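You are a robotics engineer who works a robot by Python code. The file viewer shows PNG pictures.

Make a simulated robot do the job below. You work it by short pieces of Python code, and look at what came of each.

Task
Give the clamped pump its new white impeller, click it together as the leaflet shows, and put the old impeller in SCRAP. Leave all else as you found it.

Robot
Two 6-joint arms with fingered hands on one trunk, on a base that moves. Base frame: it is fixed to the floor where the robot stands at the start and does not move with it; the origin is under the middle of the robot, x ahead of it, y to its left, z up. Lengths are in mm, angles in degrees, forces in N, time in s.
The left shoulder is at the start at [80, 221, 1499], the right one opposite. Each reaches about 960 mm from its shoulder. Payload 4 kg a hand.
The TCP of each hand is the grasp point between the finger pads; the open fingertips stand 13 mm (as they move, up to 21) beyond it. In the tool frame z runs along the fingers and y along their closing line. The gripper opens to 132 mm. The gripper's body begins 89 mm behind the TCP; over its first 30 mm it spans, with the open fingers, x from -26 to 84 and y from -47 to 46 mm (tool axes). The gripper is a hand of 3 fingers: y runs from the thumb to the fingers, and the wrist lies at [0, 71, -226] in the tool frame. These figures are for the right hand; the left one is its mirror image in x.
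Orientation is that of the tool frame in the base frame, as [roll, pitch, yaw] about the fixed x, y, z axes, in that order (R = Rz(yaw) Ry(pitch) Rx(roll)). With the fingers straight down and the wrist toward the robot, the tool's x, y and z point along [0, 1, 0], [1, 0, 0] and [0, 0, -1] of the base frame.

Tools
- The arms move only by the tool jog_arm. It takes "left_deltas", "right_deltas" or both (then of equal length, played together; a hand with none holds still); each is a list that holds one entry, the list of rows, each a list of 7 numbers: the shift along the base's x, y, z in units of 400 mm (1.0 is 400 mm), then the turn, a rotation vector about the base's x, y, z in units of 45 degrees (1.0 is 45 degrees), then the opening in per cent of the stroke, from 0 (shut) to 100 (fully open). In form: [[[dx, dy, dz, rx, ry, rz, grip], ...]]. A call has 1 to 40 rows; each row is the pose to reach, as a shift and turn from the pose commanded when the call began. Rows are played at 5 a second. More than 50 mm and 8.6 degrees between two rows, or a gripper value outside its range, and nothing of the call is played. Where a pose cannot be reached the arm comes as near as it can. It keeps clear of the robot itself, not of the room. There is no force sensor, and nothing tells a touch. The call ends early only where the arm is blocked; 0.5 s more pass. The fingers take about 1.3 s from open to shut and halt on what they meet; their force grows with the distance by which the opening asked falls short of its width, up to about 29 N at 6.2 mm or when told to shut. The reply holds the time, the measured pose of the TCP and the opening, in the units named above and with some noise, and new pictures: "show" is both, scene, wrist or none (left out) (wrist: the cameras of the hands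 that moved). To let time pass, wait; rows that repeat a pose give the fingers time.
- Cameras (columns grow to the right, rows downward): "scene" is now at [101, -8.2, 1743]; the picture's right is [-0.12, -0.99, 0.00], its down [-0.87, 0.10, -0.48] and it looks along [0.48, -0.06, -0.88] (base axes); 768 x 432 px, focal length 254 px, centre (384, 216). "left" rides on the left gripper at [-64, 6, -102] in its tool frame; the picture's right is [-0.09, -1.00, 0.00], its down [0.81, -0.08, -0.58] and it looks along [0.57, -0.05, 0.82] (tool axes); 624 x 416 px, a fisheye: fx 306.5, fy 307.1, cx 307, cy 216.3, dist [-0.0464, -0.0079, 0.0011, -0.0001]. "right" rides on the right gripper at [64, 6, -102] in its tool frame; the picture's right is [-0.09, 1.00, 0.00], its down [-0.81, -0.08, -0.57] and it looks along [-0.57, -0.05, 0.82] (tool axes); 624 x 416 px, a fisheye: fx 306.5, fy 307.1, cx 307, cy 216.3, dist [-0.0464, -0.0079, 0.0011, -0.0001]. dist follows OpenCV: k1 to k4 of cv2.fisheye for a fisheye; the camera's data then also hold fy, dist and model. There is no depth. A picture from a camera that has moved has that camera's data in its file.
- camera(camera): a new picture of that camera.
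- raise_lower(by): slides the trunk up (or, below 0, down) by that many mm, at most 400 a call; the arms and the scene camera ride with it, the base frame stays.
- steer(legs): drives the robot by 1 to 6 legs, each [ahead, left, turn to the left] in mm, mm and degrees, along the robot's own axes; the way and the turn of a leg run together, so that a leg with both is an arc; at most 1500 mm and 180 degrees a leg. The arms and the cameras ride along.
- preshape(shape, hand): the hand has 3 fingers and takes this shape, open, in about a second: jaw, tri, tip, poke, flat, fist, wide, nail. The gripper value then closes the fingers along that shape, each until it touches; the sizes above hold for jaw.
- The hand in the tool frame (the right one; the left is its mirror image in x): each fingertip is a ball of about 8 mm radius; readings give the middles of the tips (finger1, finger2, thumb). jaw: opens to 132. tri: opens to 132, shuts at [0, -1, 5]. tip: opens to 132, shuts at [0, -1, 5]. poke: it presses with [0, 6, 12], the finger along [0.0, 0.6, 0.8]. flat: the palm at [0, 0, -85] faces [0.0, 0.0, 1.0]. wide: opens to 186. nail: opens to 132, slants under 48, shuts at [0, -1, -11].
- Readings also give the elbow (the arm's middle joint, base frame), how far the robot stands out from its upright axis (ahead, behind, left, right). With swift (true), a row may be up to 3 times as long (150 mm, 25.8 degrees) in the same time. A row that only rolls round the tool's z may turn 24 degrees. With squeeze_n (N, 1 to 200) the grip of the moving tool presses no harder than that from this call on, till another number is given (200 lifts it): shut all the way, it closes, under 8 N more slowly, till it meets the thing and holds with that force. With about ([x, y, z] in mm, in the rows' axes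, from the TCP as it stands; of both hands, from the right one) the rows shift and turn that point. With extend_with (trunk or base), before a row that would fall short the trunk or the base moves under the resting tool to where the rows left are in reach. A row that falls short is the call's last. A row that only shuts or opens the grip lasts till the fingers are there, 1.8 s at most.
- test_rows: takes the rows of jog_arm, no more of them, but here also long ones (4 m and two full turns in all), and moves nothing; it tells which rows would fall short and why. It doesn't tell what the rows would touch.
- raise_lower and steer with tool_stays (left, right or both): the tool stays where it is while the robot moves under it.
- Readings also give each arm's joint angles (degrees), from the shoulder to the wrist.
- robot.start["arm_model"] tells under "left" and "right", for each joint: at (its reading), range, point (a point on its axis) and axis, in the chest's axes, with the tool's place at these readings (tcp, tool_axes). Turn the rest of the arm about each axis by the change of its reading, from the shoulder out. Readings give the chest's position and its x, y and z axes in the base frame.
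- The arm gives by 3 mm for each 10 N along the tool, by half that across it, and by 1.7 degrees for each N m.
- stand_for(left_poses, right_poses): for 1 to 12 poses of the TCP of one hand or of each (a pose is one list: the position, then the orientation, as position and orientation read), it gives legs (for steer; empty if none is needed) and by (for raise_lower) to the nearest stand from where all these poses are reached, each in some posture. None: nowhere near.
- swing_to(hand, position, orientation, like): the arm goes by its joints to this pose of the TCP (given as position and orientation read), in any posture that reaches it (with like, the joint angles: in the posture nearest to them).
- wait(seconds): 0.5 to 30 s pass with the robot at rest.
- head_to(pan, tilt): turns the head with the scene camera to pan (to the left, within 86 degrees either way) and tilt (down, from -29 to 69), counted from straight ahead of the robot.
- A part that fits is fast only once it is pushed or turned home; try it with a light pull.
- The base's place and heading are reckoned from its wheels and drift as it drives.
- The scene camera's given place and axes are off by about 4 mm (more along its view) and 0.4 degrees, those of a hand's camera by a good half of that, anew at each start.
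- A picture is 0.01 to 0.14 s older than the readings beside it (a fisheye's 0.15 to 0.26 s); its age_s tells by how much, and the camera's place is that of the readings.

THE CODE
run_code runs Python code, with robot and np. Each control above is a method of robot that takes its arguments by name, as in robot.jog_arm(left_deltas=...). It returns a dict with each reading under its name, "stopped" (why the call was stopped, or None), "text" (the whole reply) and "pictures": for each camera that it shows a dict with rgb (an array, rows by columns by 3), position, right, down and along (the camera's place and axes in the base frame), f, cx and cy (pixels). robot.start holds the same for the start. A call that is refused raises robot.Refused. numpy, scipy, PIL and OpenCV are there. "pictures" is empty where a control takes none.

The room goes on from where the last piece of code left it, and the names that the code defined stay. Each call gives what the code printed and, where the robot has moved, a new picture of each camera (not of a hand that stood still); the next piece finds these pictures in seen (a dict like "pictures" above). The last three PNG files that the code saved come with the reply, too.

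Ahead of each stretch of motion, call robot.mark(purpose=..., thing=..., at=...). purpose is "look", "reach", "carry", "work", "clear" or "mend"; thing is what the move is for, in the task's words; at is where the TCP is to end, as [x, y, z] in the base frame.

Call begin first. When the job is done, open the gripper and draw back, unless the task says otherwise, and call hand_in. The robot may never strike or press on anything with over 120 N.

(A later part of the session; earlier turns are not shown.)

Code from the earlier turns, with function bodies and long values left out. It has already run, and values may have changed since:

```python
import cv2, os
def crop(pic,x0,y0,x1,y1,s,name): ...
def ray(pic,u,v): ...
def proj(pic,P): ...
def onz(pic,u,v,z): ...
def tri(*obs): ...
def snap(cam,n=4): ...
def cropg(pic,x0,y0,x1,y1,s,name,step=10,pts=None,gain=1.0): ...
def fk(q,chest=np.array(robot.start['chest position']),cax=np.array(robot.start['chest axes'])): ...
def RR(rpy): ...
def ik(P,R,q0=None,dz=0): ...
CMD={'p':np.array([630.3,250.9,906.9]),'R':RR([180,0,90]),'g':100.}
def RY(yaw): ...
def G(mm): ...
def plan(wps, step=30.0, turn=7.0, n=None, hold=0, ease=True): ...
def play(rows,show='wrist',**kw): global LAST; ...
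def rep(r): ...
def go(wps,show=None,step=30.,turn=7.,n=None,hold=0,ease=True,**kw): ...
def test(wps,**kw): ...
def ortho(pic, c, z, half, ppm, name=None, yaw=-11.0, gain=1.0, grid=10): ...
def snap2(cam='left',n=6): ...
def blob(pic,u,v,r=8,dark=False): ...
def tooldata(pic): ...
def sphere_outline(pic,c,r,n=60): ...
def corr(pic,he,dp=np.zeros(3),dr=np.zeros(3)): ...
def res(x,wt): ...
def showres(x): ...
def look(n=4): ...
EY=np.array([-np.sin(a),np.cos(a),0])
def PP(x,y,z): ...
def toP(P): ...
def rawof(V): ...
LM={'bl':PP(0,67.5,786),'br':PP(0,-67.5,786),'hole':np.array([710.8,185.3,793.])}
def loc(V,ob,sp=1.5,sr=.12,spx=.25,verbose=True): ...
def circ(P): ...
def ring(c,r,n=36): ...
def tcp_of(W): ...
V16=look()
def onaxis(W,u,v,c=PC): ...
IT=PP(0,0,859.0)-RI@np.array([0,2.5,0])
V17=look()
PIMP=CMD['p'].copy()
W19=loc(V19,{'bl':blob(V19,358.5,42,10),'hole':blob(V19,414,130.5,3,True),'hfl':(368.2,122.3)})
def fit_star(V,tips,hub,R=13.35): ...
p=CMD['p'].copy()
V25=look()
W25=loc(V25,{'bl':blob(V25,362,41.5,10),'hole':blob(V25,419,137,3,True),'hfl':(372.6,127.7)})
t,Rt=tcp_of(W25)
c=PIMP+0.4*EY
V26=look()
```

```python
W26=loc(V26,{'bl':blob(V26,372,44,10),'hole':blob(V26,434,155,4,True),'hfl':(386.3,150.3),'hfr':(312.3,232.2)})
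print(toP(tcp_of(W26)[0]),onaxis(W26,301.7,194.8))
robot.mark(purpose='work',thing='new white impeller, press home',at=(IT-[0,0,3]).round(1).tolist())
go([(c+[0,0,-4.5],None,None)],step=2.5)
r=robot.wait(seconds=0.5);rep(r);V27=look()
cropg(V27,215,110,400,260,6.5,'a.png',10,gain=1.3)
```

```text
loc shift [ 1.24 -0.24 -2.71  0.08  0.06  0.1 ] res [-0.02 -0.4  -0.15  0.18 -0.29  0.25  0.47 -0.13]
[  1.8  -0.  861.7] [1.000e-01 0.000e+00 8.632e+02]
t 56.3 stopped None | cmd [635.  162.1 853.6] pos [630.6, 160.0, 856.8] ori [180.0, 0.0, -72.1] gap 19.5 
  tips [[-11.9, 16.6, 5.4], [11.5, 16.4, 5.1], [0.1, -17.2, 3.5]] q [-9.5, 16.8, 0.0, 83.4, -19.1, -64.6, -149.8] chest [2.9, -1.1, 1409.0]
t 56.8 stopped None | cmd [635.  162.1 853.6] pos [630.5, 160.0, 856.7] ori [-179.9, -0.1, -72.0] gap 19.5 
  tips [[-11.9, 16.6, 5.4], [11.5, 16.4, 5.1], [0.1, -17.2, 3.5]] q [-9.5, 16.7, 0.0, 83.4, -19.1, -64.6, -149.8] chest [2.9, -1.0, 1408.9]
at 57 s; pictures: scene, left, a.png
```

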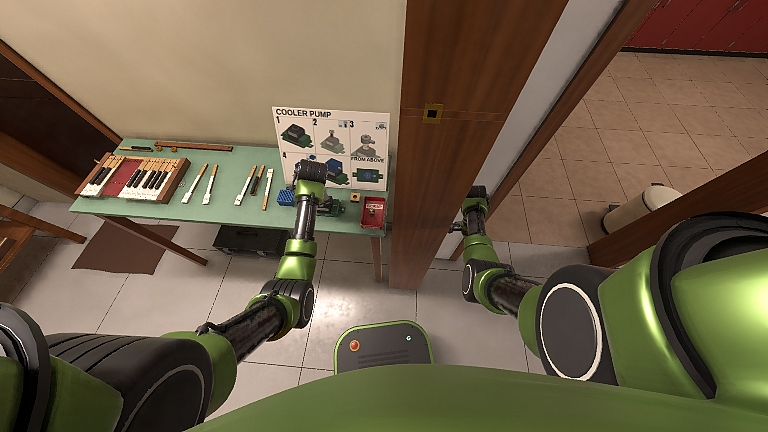

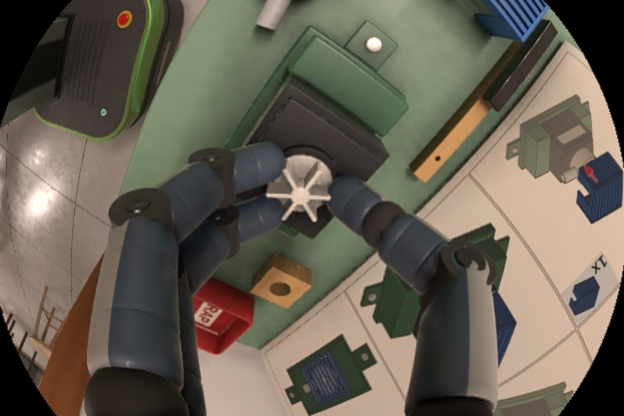

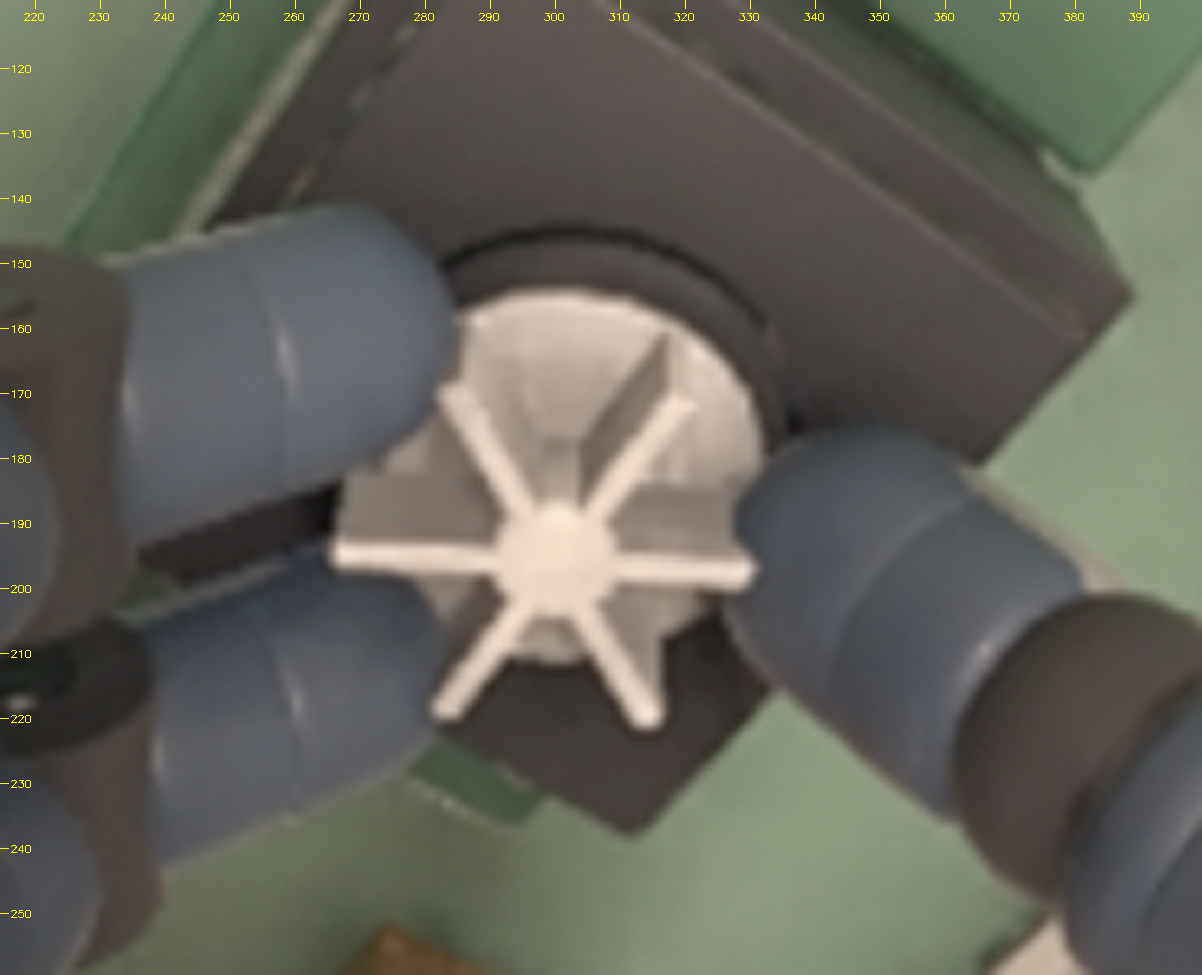

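```python
W27=loc(V27,{'bl':blob(V27,374,44,10),'hole':blob(V27,437.5,158.5,4,True),'hfl':(389,155),'hfr':(312,238.7)})
print(toP(tcp_of(W27)[0]),onaxis(W27,300.2,195.1))
robot.mark(purpose='work',thing='new white impeller, light pull to check',at=(IT+[0,0,3]).round(1).tolist())
go([(c+[0,0,-1.5],None,None)],step=3,n=1)
go([(c+[0,0,-1.5],None,None),(c+[0,0,2.5],None,None)],step=1.5,n=4,squeeze_n=1.5)
r=robot.wait(seconds=0.5);rep(r);V28=look()
cropg(V28,215,110,400,260,6.5,'a.png',10,gain=1.3)
```

```text
loc shift [ 0.37  1.12 -1.68  0.03  0.05  0.1 ] res [-0.08 -0.4  -0.14  0.36 -0.26  0.06  0.48 -0.06]
[ 2.200e+00 -2.000e-01  8.557e+02] [-2.00e-01 -1.00e-01  8.58e+02]
t 57.3 stopped None | cmd [635.  162.1 856.6] pos [630.4, 160.0, 857.1] ori [180.0, 0.0, -72.0] gap 19.5 
  tips [[-11.9, 16.6, 5.4], [11.5, 16.4, 5.1], [0.1, -17.2, 3.5]] q [-9.5, 16.7, 0.0, 83.6, -19.1, -64.8, -149.8] chest [4.0, 0.1, 1408.8]
t 58.6 stopped None | cmd [635.  162.1 860.6] pos [631.4, 162.9, 862.5] ori [-179.9, -0.1, -72.0] gap 17.8 
  tips [[-11.6, 18.3, 4.3], [11.5, 16.4, 5.1], [0.2, -19.1, 4.6]] q [-9.4, 16.7, 0.0, 84.4, -19.0, -65.3, -150.2] chest [4.2, 0.3, 1408.9]
t 59.1 stopped None | cmd [635.  162.1 860.6] pos [631.4, 163.0, 862.5] ori [-179.9, 0.0, -72.0] gap 19.5 
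  tips [[-11.6, 18.3, 4.3], [12.0, 17.0, 4.9], [-0.2, -19.7, 4.3]] q [-9.4, 16.7, 0.0, 84.4, -19.0, -65.3, -150.2] chest [4.2, 0.3, 1408.9]
at 59 s; pictures: scene, left, a.png
```

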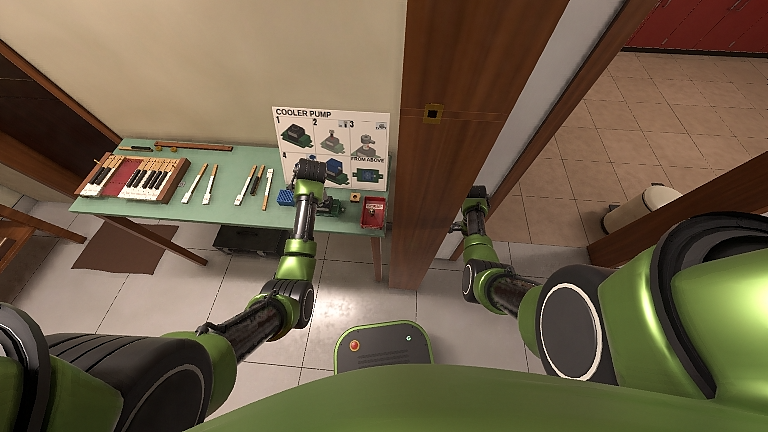

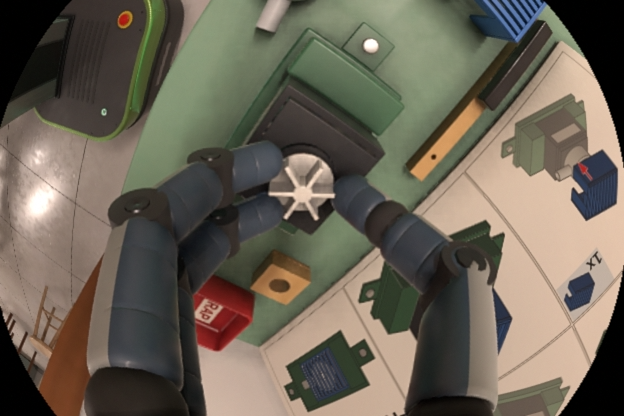

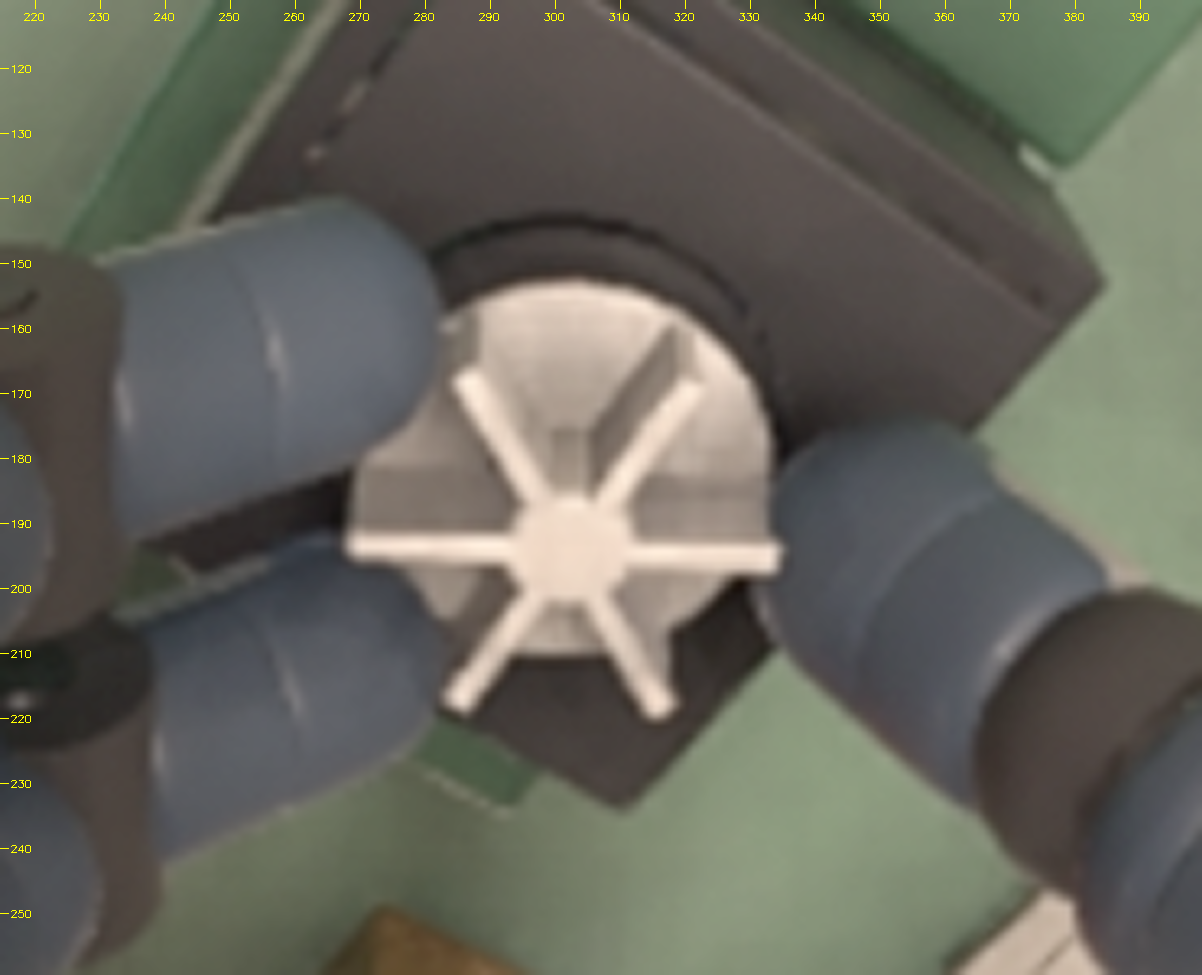

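```python
W28=loc(V28,{'bl':blob(V28,371,45,10),'hole':blob(V28,433.5,157,4,True),'hfl':(385,153),'hfr':(310.2,234.5)})
print(toP(tcp_of(W28)[0]),onaxis(W28,302.5,194.0))
robot.mark(purpose='work',thing='new white impeller, lift clear and seat again',at=IT.round(1).tolist())
play([[0,0,0,0,0,0,G(8)]]*2,None,squeeze_n=12)
go([(c+[0,0,28],None,None)],step=8)
V29=look()
cropg(V29,215,110,400,260,6.5,'a.png',10,gain=1.8)
```

```text
loc shift [-0.24  1.05 -2.33  0.07  0.04  0.12] res [ 0.11 -0.45 -0.16  0.28 -0.54  0.05  0.62  0.04]
[  2.1   1.1 860.5] [1.1e+00 7.0e-01 8.6e+02]
t 59.8 stopped None | cmd [635.  162.1 860.6] pos [631.4, 162.9, 862.4] ori [-179.9, 0.0, -72.0] gap 19.1 
  tips [[-11.6, 16.6, 5.2], [12.3, 16.4, 5.0], [0.0, -17.7, 2.5]] q [-9.4, 16.7, 0.0, 84.4, -19.0, -65.3, -150.2] chest [4.3, 0.3, 1408.9]
t 61.0 stopped None | cmd [635.  162.1 886.1] pos [630.3, 163.3, 887.0] ori [-179.8, 0.0, -72.0] gap 18.7 
  tips [[-11.6, 16.6, 5.2], [12.3, 16.4, 5.0], [0.7, -17.3, 3.6]] q [-9.3, 17.1, 0.0, 88.1, -18.4, -69.2, -151.7] chest [4.2, 0.4, 1408.9]
at 61 s; pictures: scene, left, a.png
```

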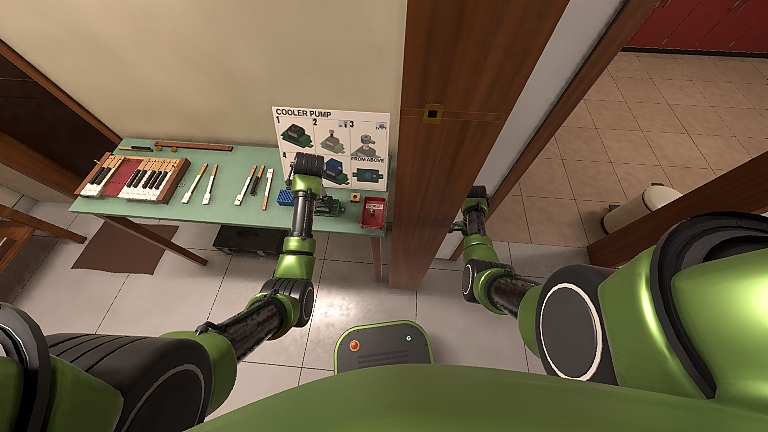

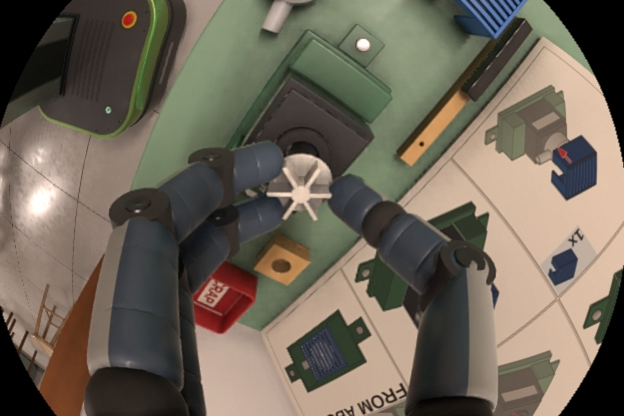

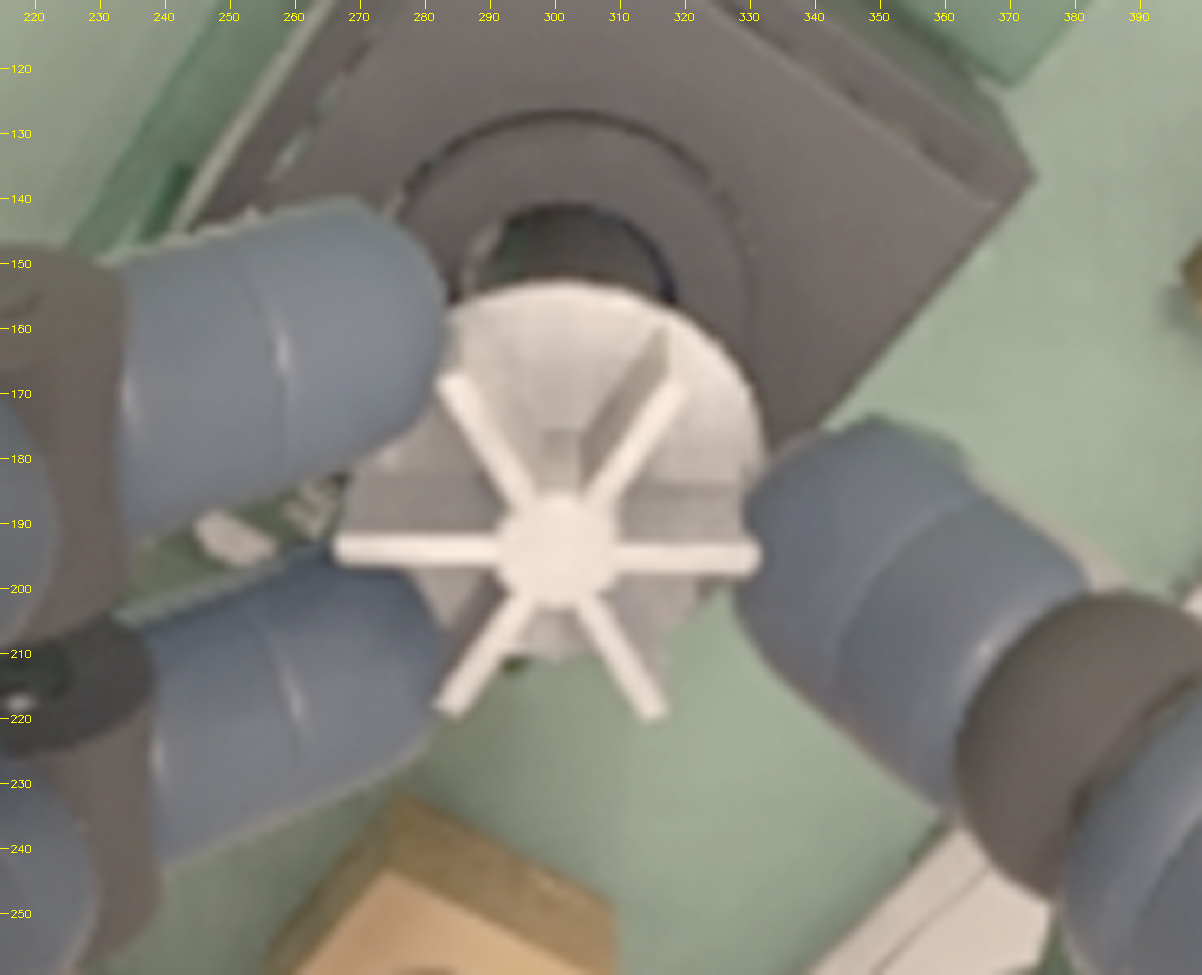

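```python
robot.mark(purpose='work',thing='new white impeller, into the well',at=IT.round(1).tolist())
go([(c+[0,0,14],None,None),(c+[0,0,-1.5],None,None)],step=6)
play([[0,0,0,0,0,0,G(32)]],None,squeeze_n=200)
V30=look()
robot.mark(purpose='work',thing='new white impeller, press home',at=(IT+[0,0,10]).round(1).tolist())
go([(c+[0,0,12],None,G(30)),(c+[0,0,21],None,G(16)),(c+[0,0,19],None,0)],step=7,hold=1)
V31=look()
cropg(V30,215,110,400,260,5,'a.png',10,gain=1.3);cropg(V31,215,110,400,260,5,'b.png',10,gain=1.3)
```

```text
t 63.0 stopped None | cmd [635.  162.1 856.6] pos [631.9, 163.1, 859.8] ori [-179.9, -0.1, -72.0] gap 18.7 
  tips [[-11.6, 16.6, 5.2], [12.3, 16.4, 5.0], [0.7, -17.3, 3.6]] q [-9.4, 16.7, 0.0, 83.8, -19.0, -64.8, -150.1] chest [3.2, -1.2, 1408.2]
t 64.1 stopped None | cmd [635.  162.1 856.6] pos [630.4, 163.2, 858.3] ori [-179.9, 0.0, -72.0] gap 32.6 
  tips [[-12.1, 24.3, 4.1], [11.9, 24.1, 5.6], [-0.3, -24.9, 4.5]] q [-9.4, 16.6, 0.0, 83.9, -19.1, -64.8, -150.0] chest [3.9, -0.7, 1408.4]
t 65.9 stopped None | cmd [635.  162.1 877.1] pos [631.3, 162.7, 879.0] ori [-179.9, 0.0, -72.0] gap 5.8 
  tips [[-11.6, 9.2, 4.8], [11.5, 9.7, 5.5], [-0.3, -13.9, 4.0]] q [-9.4, 17.0, 0.0, 86.8, -18.6, -67.9, -151.2] chest [3.9, -0.7, 1408.4]
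at 66 s; pictures: scene, left, a.png, b.png
```

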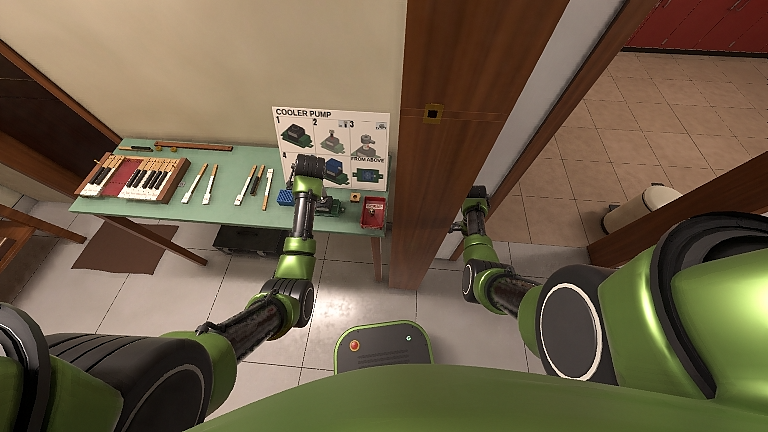

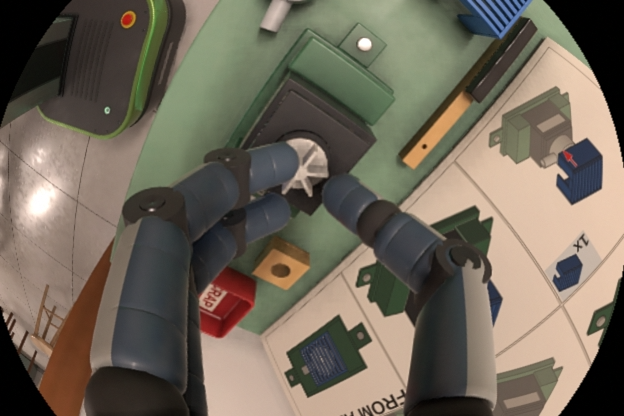

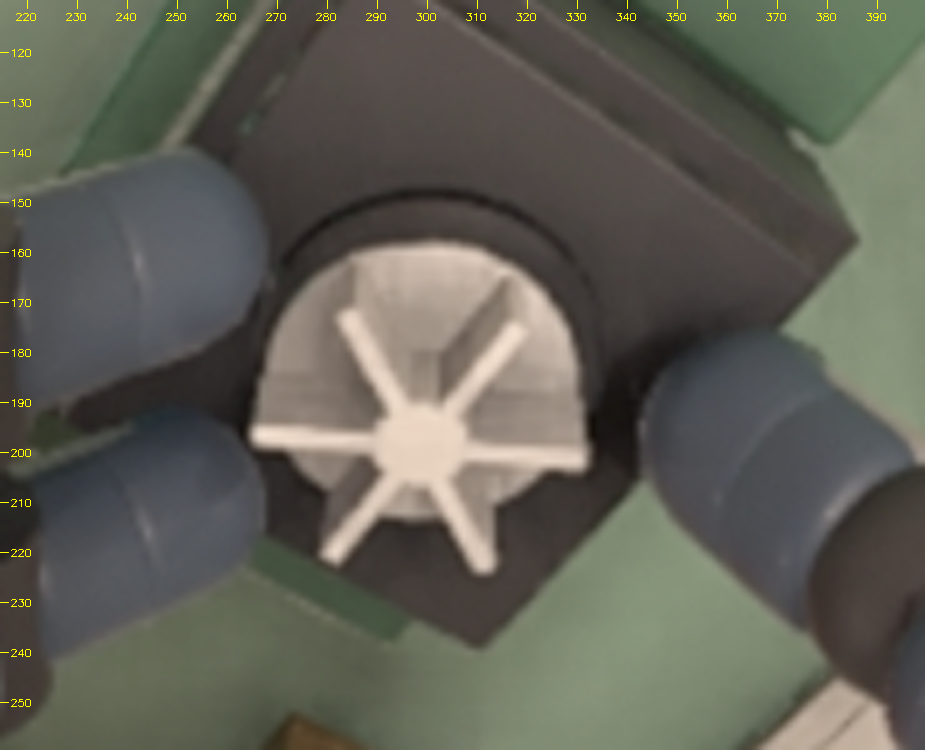

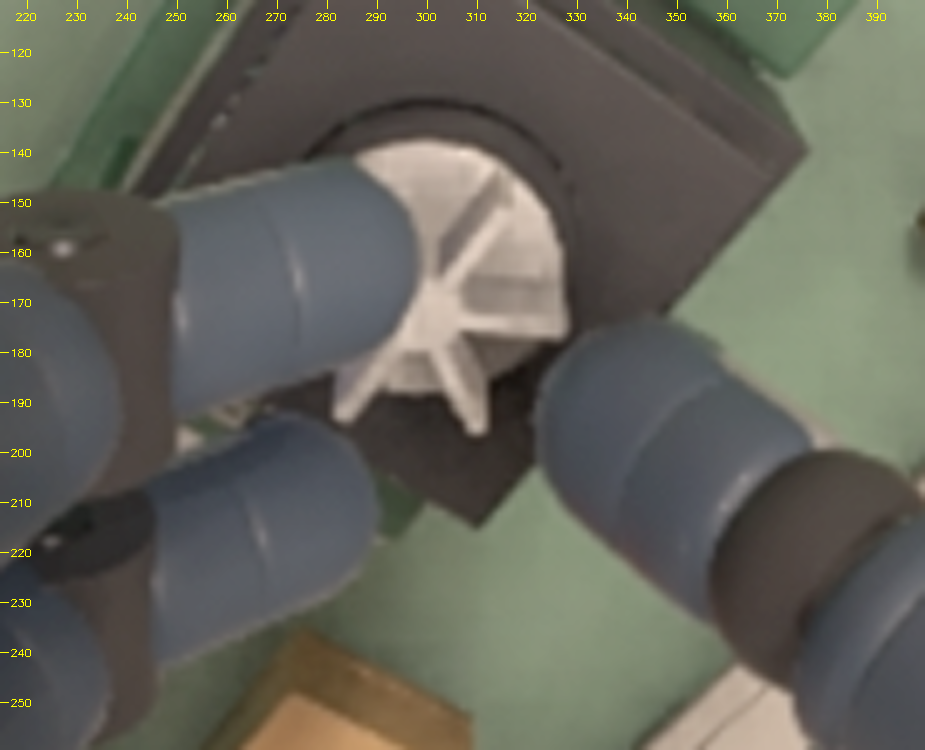

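```python
W30=loc(V30,{'bl':blob(V30,371,47,10),'hole':blob(V30,435,160,4,True),'hfl':(386.5,157.3),'hfr':(310.7,239.3)})
t,Rt=tcp_of(W30);print(toP(t),onaxis(W30,298.7,198.3),Rt.T@(PP(0,0,858)-t))
W31=loc(V31,{'bl':blob(V31,364.5,45,10),'hole':blob(V31,424.5,146,4,True),'hfl':(376.2,139.7),'hfr':(310,215)})
t,Rt=tcp_of(W31);e=Rt.T@(PP(0,0,858)-t);print(toP(t),e)
```

```text
loc shift [ 0.03  1.14 -1.7   0.06  0.02  0.11] res [ 0.14 -0.36 -0.14  0.2  -0.48  0.    0.53  0.09]
[  1.6   1.8 857.5] [-2.00e-01 -1.00e-01  8.59e+02] [ 0.74685396  2.23339806 -0.4736878 ]
loc shift [-0.3   2.07 -0.94 -0.02  0.07  0.06] res [ 0.08 -0.15 -0.27  0.14 -0.14 -0.22  0.31  0.22]
[  2.    1.5 878.5] [ 0.31978421  2.56072371 20.51458054]
at 66 s; pictures: none, as the robot has not moved
```

```python
go([(c+[0,0,12],None,0),(c+[0,0,5.5],None,0)],step=2.6)
r=robot.wait(seconds=0.5);rep(r);V32=look()
cropg(V32,215,110,400,260,6.5,'a.png',10,gain=1.3)
```

```text
t 67.6 stopped None | cmd [635.  162.1 863.6] pos [632.0, 162.5, 868.9] ori [-179.7, 0.0, -71.9] gap 0.0 
  tips [[-11.7, -1.3, 1.8], [11.5, -1.7, 1.1], [0.3, -1.5, -0.2]] q [-9.4, 17.0, 0.0, 85.0, -19.0, -66.1, -150.5] chest [2.3, 0.3, 1407.9]
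t 68.1 stopped None | cmd [635.  162.1 863.6] pos [632.0, 162.4, 868.9] ori [-179.6, 0.1, -72.0] gap 0.0 
  tips [[-11.7, -1.3, 1.8], [11.5, -1.7, 1.1], [0.3, -1.5, -0.2]] q [-9.4, 17.0, 0.0, 85.0, -19.0, -66.1, -150.5] chest [2.0, 0.4, 1407.9]
at 68 s; pictures: scene, left, a.png
```

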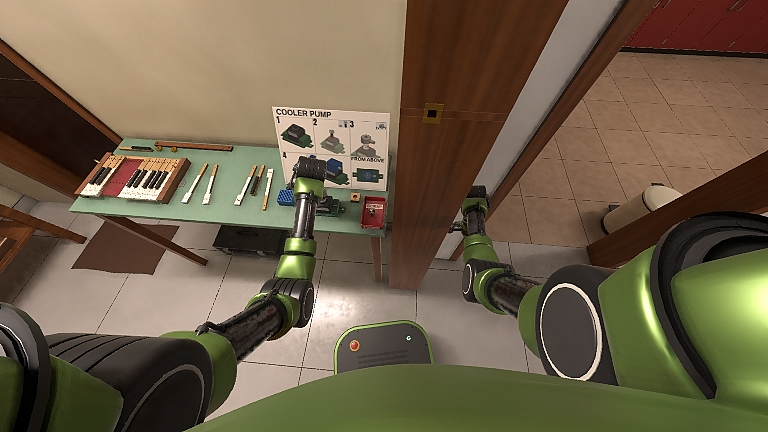

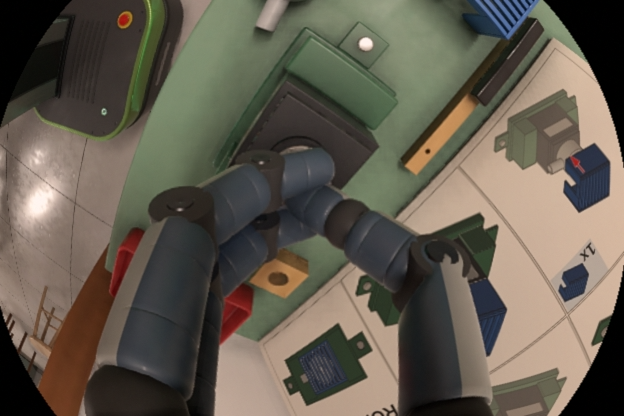

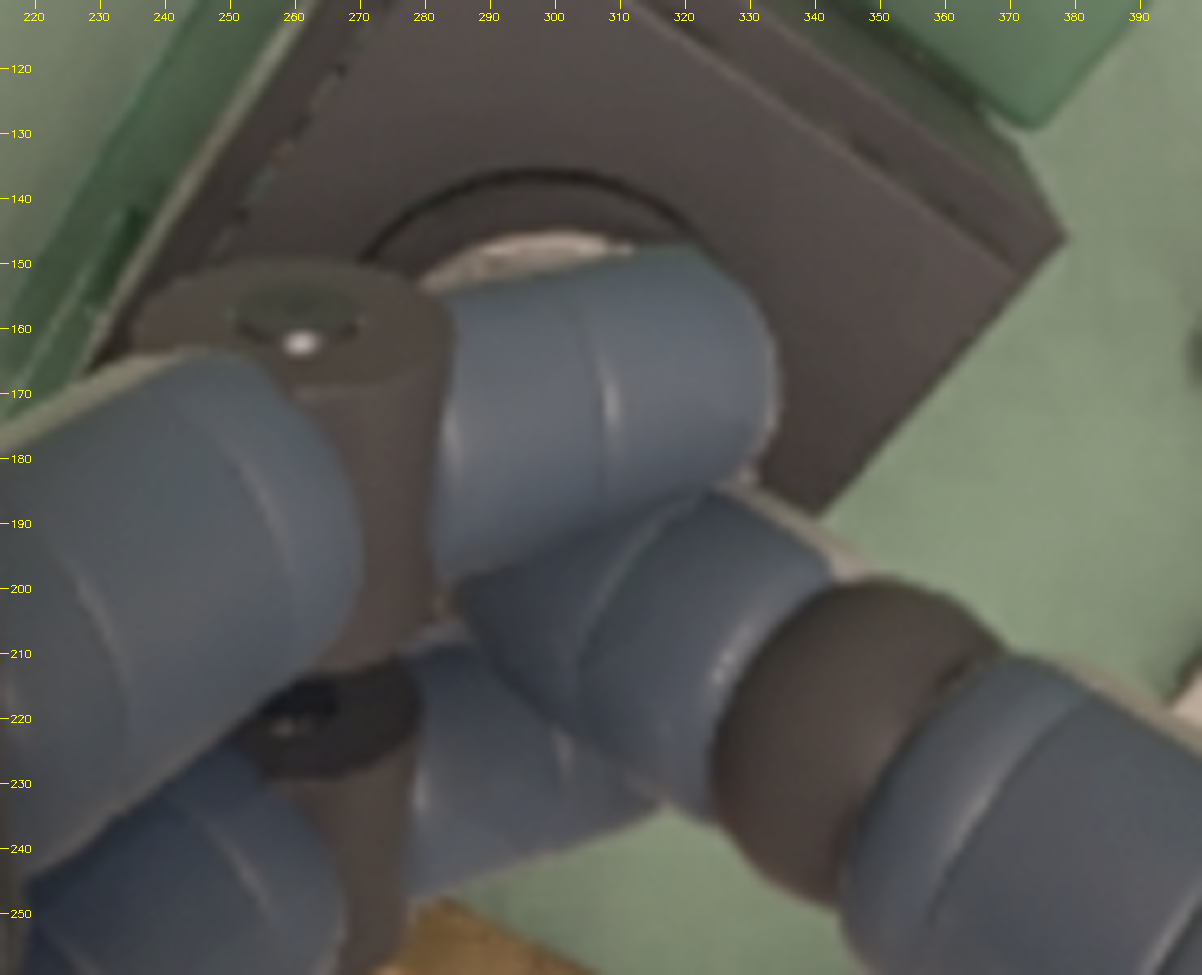

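```python
r=go([(c+[0,0,1.0],None,0)],step=2.2,hold=1)
V33=look()
robot.mark(purpose='work',thing='new white impeller, light pull to check',at=IT.round(1).tolist())
go([(c+[0,0,17],None,0),(c+[0,0,20],None,G(20)),(c+[0,0,18],None,G(33))],step=8,n=6)
V34=look()
cropg(V33,215,110,400,260,5,'b.png',10,gain=1.3);cropg(V34,215,110,400,260,6.5,'a.png',10,gain=1.3)
```

```text
t 69.2 stopped None | cmd [635.  162.1 859.1] pos [634.1, 162.3, 868.4] ori [-179.4, 0.0, -72.0] gap 0.0 
  tips [[-12.1, -2.0, 2.1], [11.3, -1.9, 2.0], [0.2, 0.2, 0.3]] q [-9.3, 17.0, 0.0, 84.7, -19.0, -65.5, -150.4] chest [0.8, -1.3, 1409.2]
t 71.0 stopped None | cmd [635.  162.1 876.1] pos [631.1, 161.9, 879.1] ori [-179.9, 0.0, -72.1] gap 32.5 
  tips [[-11.8, 23.2, 4.8], [12.8, 24.1, 5.2], [-0.1, -24.8, 3.9]] q [-9.4, 17.0, 0.0, 86.7, -18.7, -67.8, -151.1] chest [2.7, -0.2, 1407.8]
at 71 s; pictures: scene, left, b.png, a.png
```

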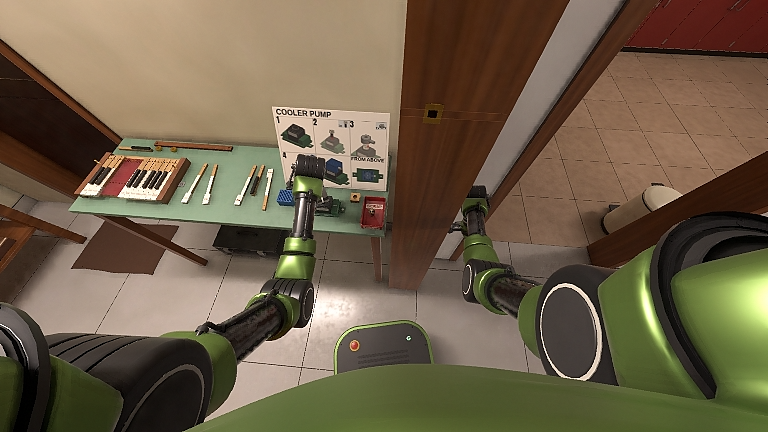

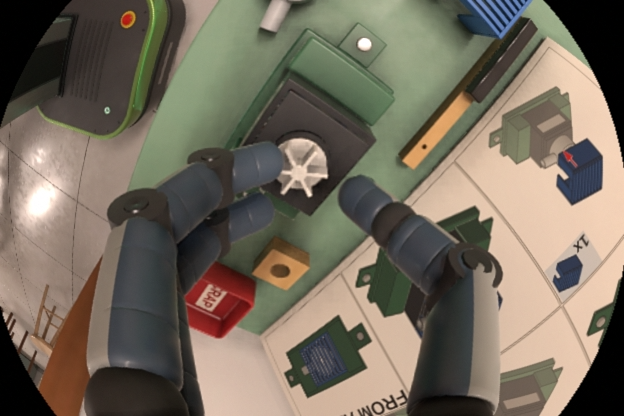

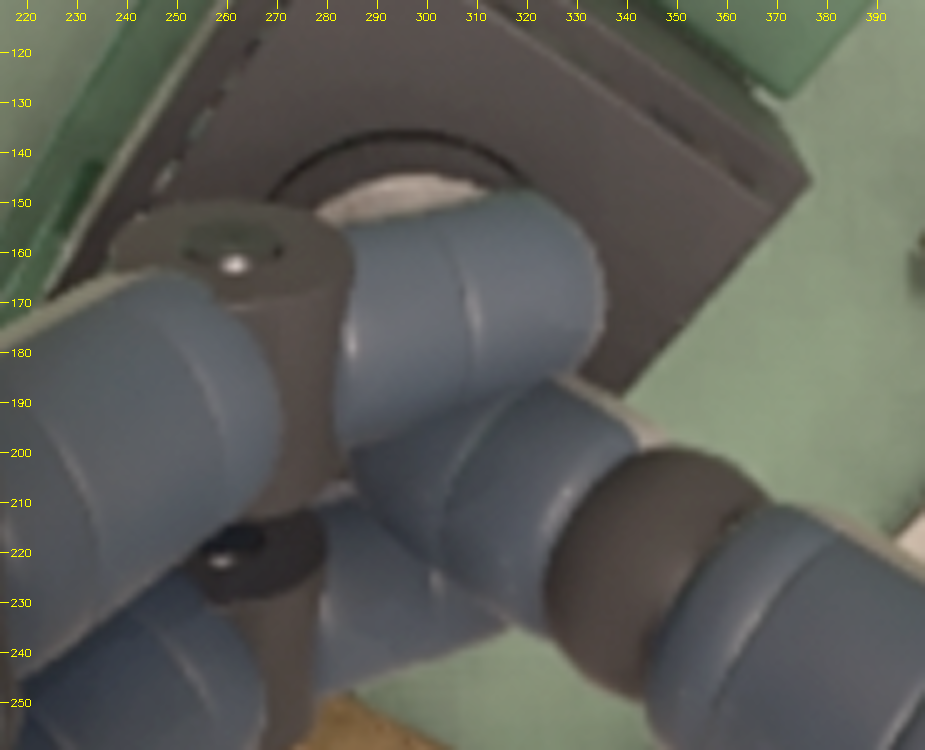

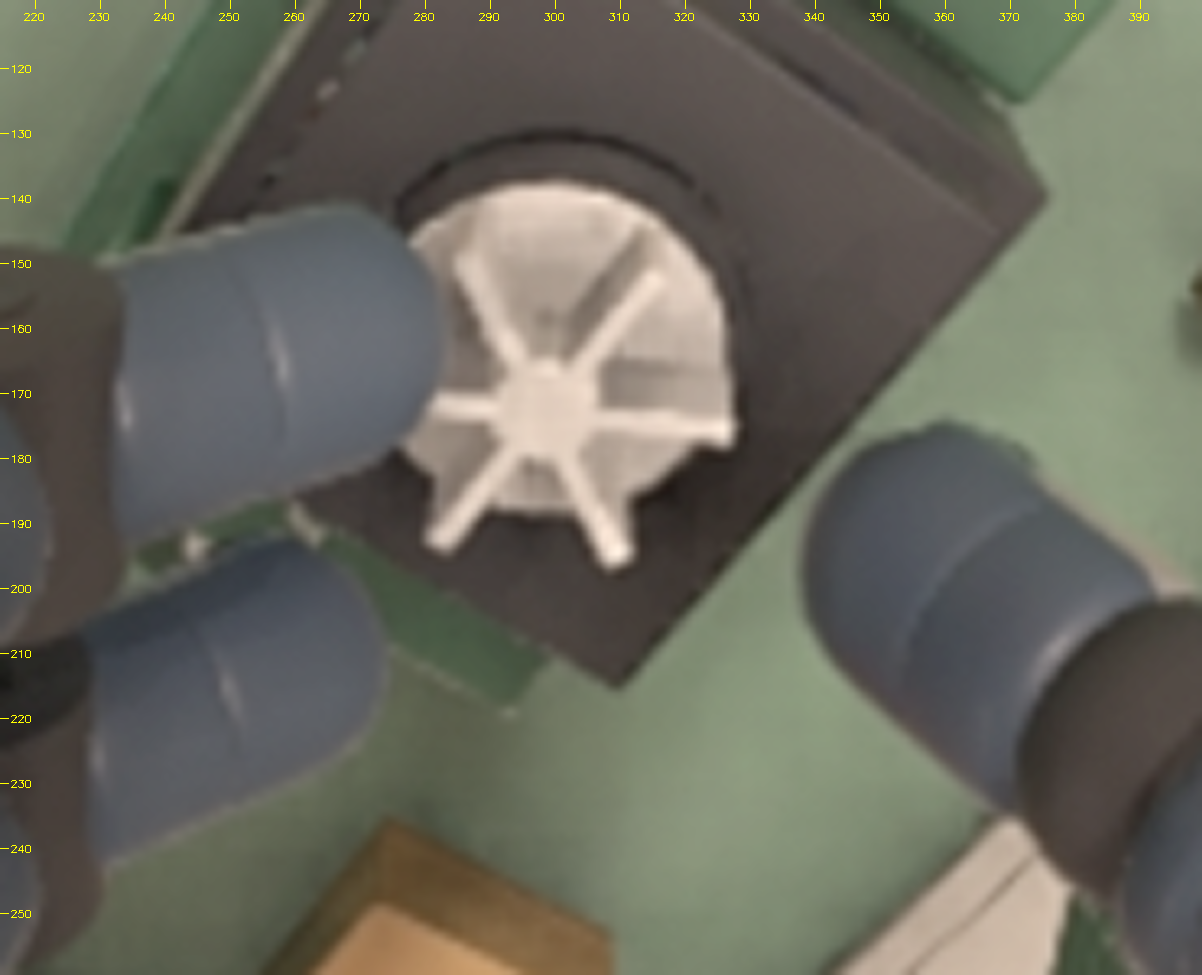

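```python
go([(c+[0,0,-0.3],None,G(30))],step=8)
V35=look()
r=play([[0,0,0,0,0,0,G(12)]],None,squeeze_n=1)
r=robot.wait(seconds=0.5);rep(r);V36=look()
cropg(V35,235,120,395,250,5,'a.png',10,gain=1.3);cropg(V36,235,120,395,250,5,'b.png',10,gain=1.3)
```

```text
t 71.9 stopped None | cmd [635.  162.1 857.8] pos [632.2, 162.8, 859.6] ori [-179.9, 0.0, -72.1] gap 29.6 
  tips [[-12.3, 23.0, 5.7], [12.3, 22.5, 5.7], [0.1, -23.8, 4.3]] q [-9.4, 16.7, 0.0, 84.0, -19.0, -65.0, -150.1] chest [2.8, -0.2, 1407.8]
t 73.0 stopped None | cmd [635.  162.1 857.8] pos [632.2, 162.9, 859.4] ori [-179.9, 0.0, -72.1] gap 20.6 
  tips [[-11.6, 17.2, 5.8], [12.0, 17.4, 6.8], [0.3, -19.0, 3.5]] q [-9.4, 16.7, 0.0, 84.0, -19.0, -65.0, -150.1] chest [2.8, -0.2, 1407.8]
t 73.5 stopped None | cmd [635.  162.1 857.8] pos [632.2, 162.9, 859.4] ori [-179.9, 0.0, -72.1] gap 20.4 
  tips [[-11.6, 17.2, 5.8], [12.0, 17.4, 6.8], [-0.1, -19.6, 4.4]] q [-9.4, 16.7, 0.0, 84.0, -19.0, -65.0, -150.1] chest [2.8, -0.2, 1407.8]
at 73 s; pictures: scene, left, a.png, b.png
```

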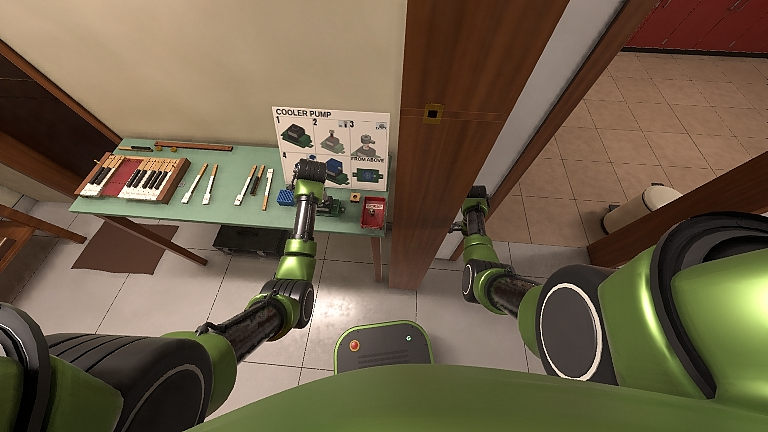

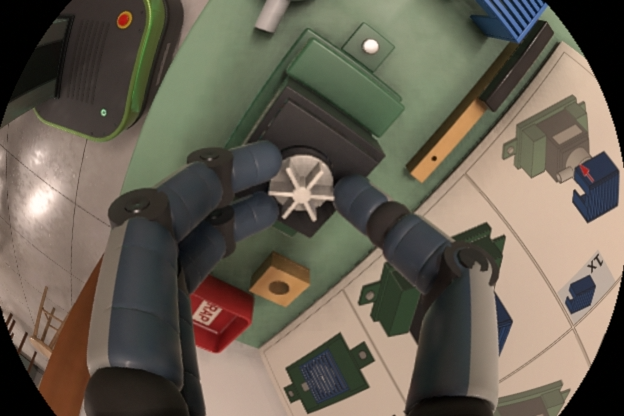

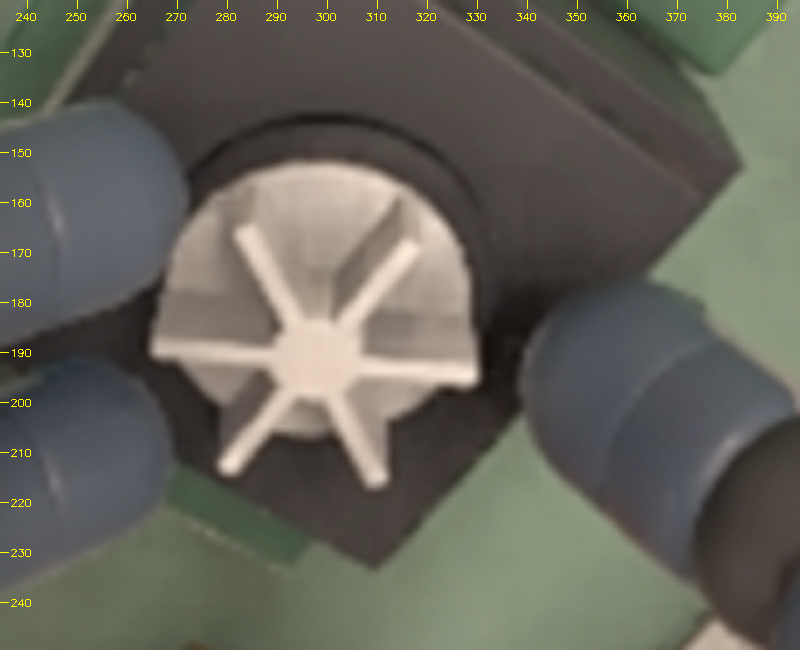

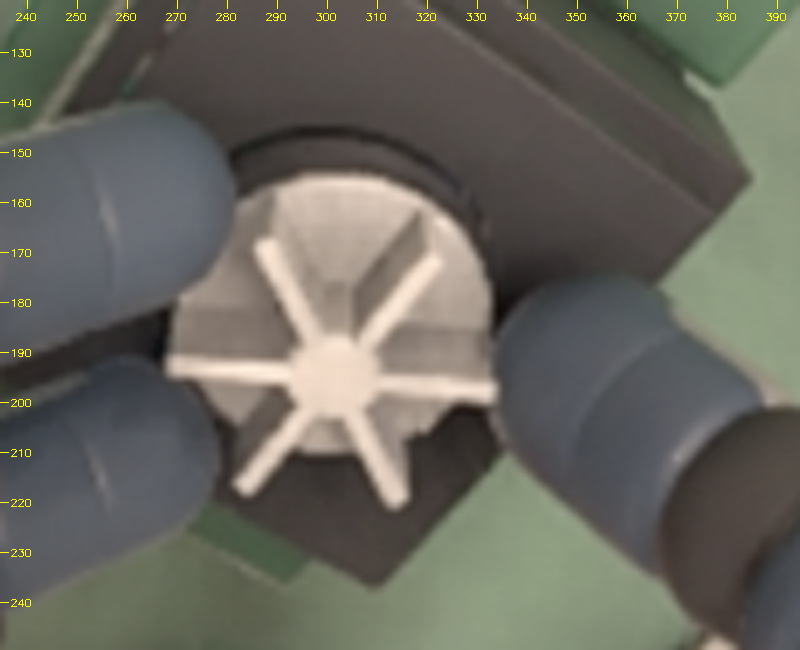

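```python
go([(c+[0,0,3.2],None,None)],step=1.2,ease=False)
r=robot.wait(seconds=0.5);rep(r);V37=look()
cropg(V37,235,120,395,250,5,'a.png',10,gain=1.3)
```

```text
t 74.4 stopped None | cmd [635.  162.1 861.3] pos [632.4, 163.1, 863.1] ori [-179.8, 0.0, -72.1] gap 21.1 
  tips [[-11.6, 17.2, 5.8], [11.3, 17.5, 5.1], [-0.1, -19.6, 4.4]] q [-9.3, 16.7, 0.0, 84.5, -18.9, -65.4, -150.3] chest [2.8, -0.2, 1407.8]
t 74.9 stopped None | cmd [635.  162.1 861.3] pos [632.4, 163.0, 863.2] ori [-179.9, 0.0, -72.1] gap 21.2 
  tips [[-11.6, 17.2, 5.8], [11.3, 17.5, 5.1], [-0.1, -19.6, 4.4]] q [-9.3, 16.7, 0.0, 84.5, -18.9, -65.5, -150.3] chest [2.8, -0.2, 1407.8]
at 75 s; pictures: scene, left, a.png
```

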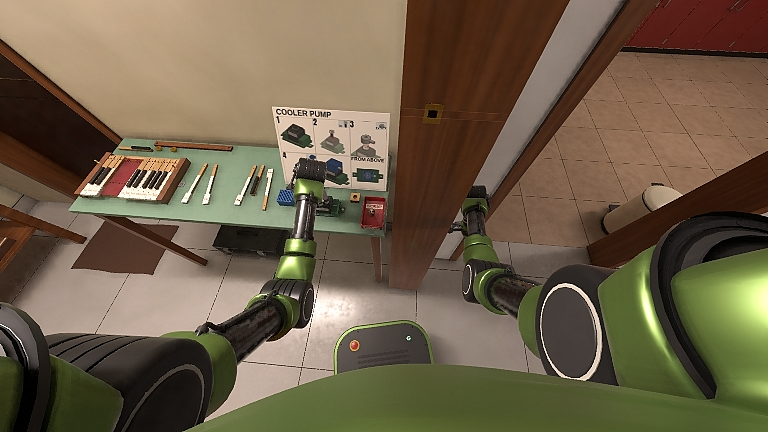

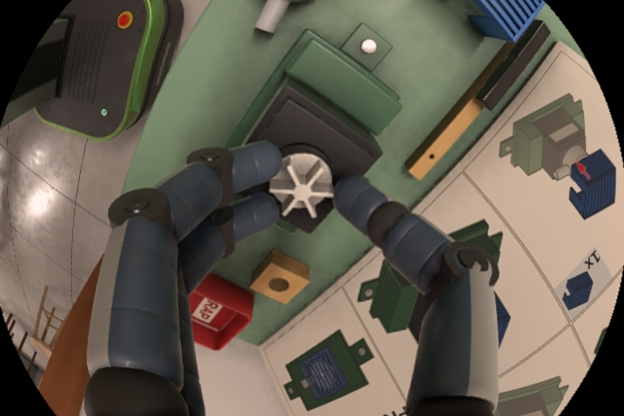

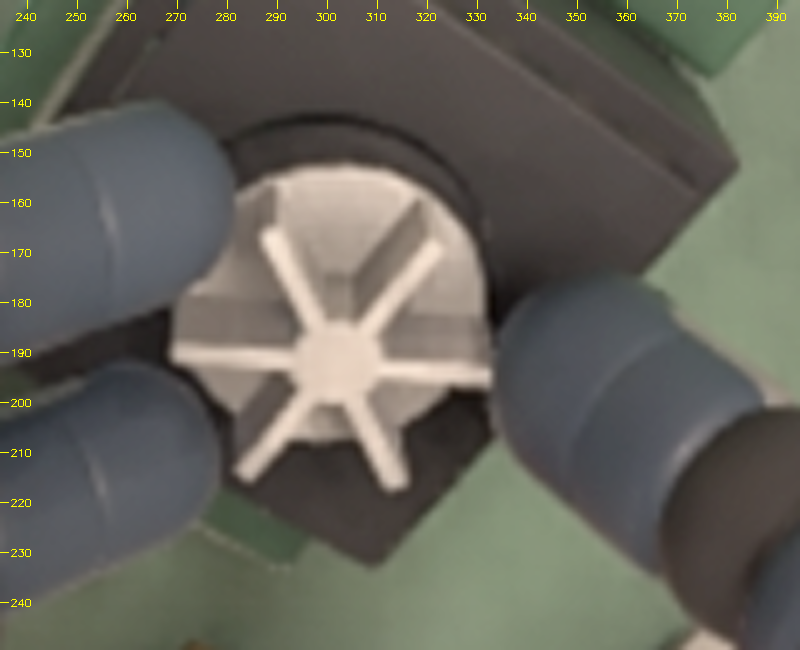

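```python
def gray(V): return cv2.cvtColor(V['rgb'],cv2.COLOR_RGB2GRAY)
def track(A,B,pts,win=15,guess=None):
    a=gray(A).astype(np.float32);b=gray(B).astype(np.float32);out=[]
    for i,p in enumerate(pts):
        g=np.array(p if guess is None else guess[i],float);h=win//2
        T=cv2.getRectSubPix(a,(win,win),tuple(map(float,p)));T=(T-T.mean())/T.std()
        best=g.copy()
        for st,R_ in ((1,6),(.25,4),(.05,5)):
            sc=[(float((T*((w:=cv2.getRectSubPix(b,(win,win),(float(best[0]+dx*st),float(best[1]+dy*st))))-w.mean())/(w.std()+1e-6)).mean()),dx*st,dy*st) for dx in range(-R_,R_+1) for dy in range(-R_,R_+1)]
            s_,dx,dy=max(sc);best=best+[dx,dy]
        out.append((*best,s_))
    return np.array(out)
REFP=['bl','hole','hfl','hfr']
p36=np.array([blob(V36,370.5,46,10),blob(V36,434,158,4,True),(385,155.3),(309.7,237.3)])
t37=track(V36,V37,p36);print(t37)
W36=loc(V36,dict(zip(REFP,p36)));W37=loc(V37,dict(zip(REFP,t37[:,:2])))
print(toP(tcp_of(W36)[0]),toP(tcp_of(W37)[0]))
ip=[(301.3,194.7),(313.5,219),(284,216.5),(321.5,172),(288,168.5)]
ti=track(V36,V37,ip,win=13);print(ti)
for p,q in zip(ip,ti):
    P=onz(W36,*p,858.3);print('if it stayed',(proj(W37,P)[0]-p).round(2),'seen',(q[:2]-p).round(2))
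```

```text
[[368.79        45.41         0.99508357]
 [431.52       156.06         0.99466527]
 [382.75       152.4          0.99347019]
 [309.2        233.35         0.99708009]]
loc shift [ 0.56  1.4  -0.84  0.07  0.01  0.04] res [ 0.15 -0.46 -0.22  0.35 -0.4   0.04  0.51  0.01]
loc shift [ 1.3   1.17 -1.23  0.1   0.01  0.03] res [ 0.22 -0.46 -0.25  0.25 -0.43  0.11  0.5   0.  ]
[  2.3   1.6 858.5] [  2.3   1.9 862.1]
[[301.6        192.1          0.64892423]
 [313.15       215.65         0.99499243]
 [284.4        213.6          0.98908168]
 [321.25       170.15         0.96397102]
 [289.15       166.45         0.99200809]]
if it stayed [-0.46 -4.29] seen [ 0.3 -2.6]
if it stayed [-0.72 -4.66] seen [-0.35 -3.35]
if it stayed [-0.02 -4.61] seen [ 0.4 -2.9]
if it stayed [-1.03 -3.85] seen [-0.25 -1.85]
if it stayed [-0.11 -3.75] seen [ 1.15 -2.05]
at 75 s; pictures: none, as the robot has not moved
```

```python
def autoloc(V,A=V36,pa=p36,WA=W36,verbose=False):
    # guess by projection, refine by tracking
    g=np.array([proj(V,LM[k])[0]+(pa[i]-proj(WA,LM[k])[0]) for i,k in enumerate(REFP)])
    tr=track(A,V,pa,guess=g);ob={k:tr[i,:2] for i,k in enumerate(REFP) if tr[i,2]>.85}
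    return loc(V,ob,verbose=verbose),tr[:,2].round(2)
for n,V,h in (('old',V17,(299.5,192.3)),('old16',V16,(305.5,167.3)),('press1',V27,(300.2,195.1)),('pull1',V28,(302.5,194)),('reseat',V30,(298.7,198.3)),('after press',V34,(298.7,172.7)),('after press',V35,(297.7,191.5)),('pinch',V36,(301.3,194.7)),('lift',V37,(302,192))):
    Wv,sc=autoloc(V);print(n,toP(tcp_of(Wv)[0]),onaxis(Wv,*h),sc)
```

```text
old [2.800e+00 6.000e-01 8.585e+02] [3.000e-01 2.000e-01 8.581e+02] [1. 1. 1. 1.]
old16 [-0.000e+00  8.000e-01  8.838e+02] [2.000e-01 1.000e-01 8.576e+02] [0.95 0.99 0.99 0.97]
press1 [ 2.200e+00 -2.000e-01  8.557e+02] [-2.000e-01 -1.000e-01  8.579e+02] [0.99 1.   0.99 1.  ]
pull1 [  2.1   1.2 860.6] [1.1e+00 7.0e-01 8.6e+02] [1.   0.99 1.   1.  ]
reseat [  1.6   1.8 857.4] [-1.000e-01 -1.000e-01  8.588e+02] [1. 1. 1. 1.]
after press [  2.3   1.6 878.1] [-1.000e-01 -1.000e-01  8.589e+02] [0.97 0.98 1.   1.  ]
after press [  2.3   1.6 861.6] [-2.000e-01 -1.000e-01  8.588e+02] [1.   0.99 1.   0.99]
pinch [  2.3   1.6 858.5] [1.00e+00 7.00e-01 8.58e+02] [1. 1. 1. 1.]
lift [  2.4   1.9 862.1] [  1.4   1.  859.2] [1.   0.99 0.99 1.  ]
at 75 s; pictures: none, as the robot has not moved
```

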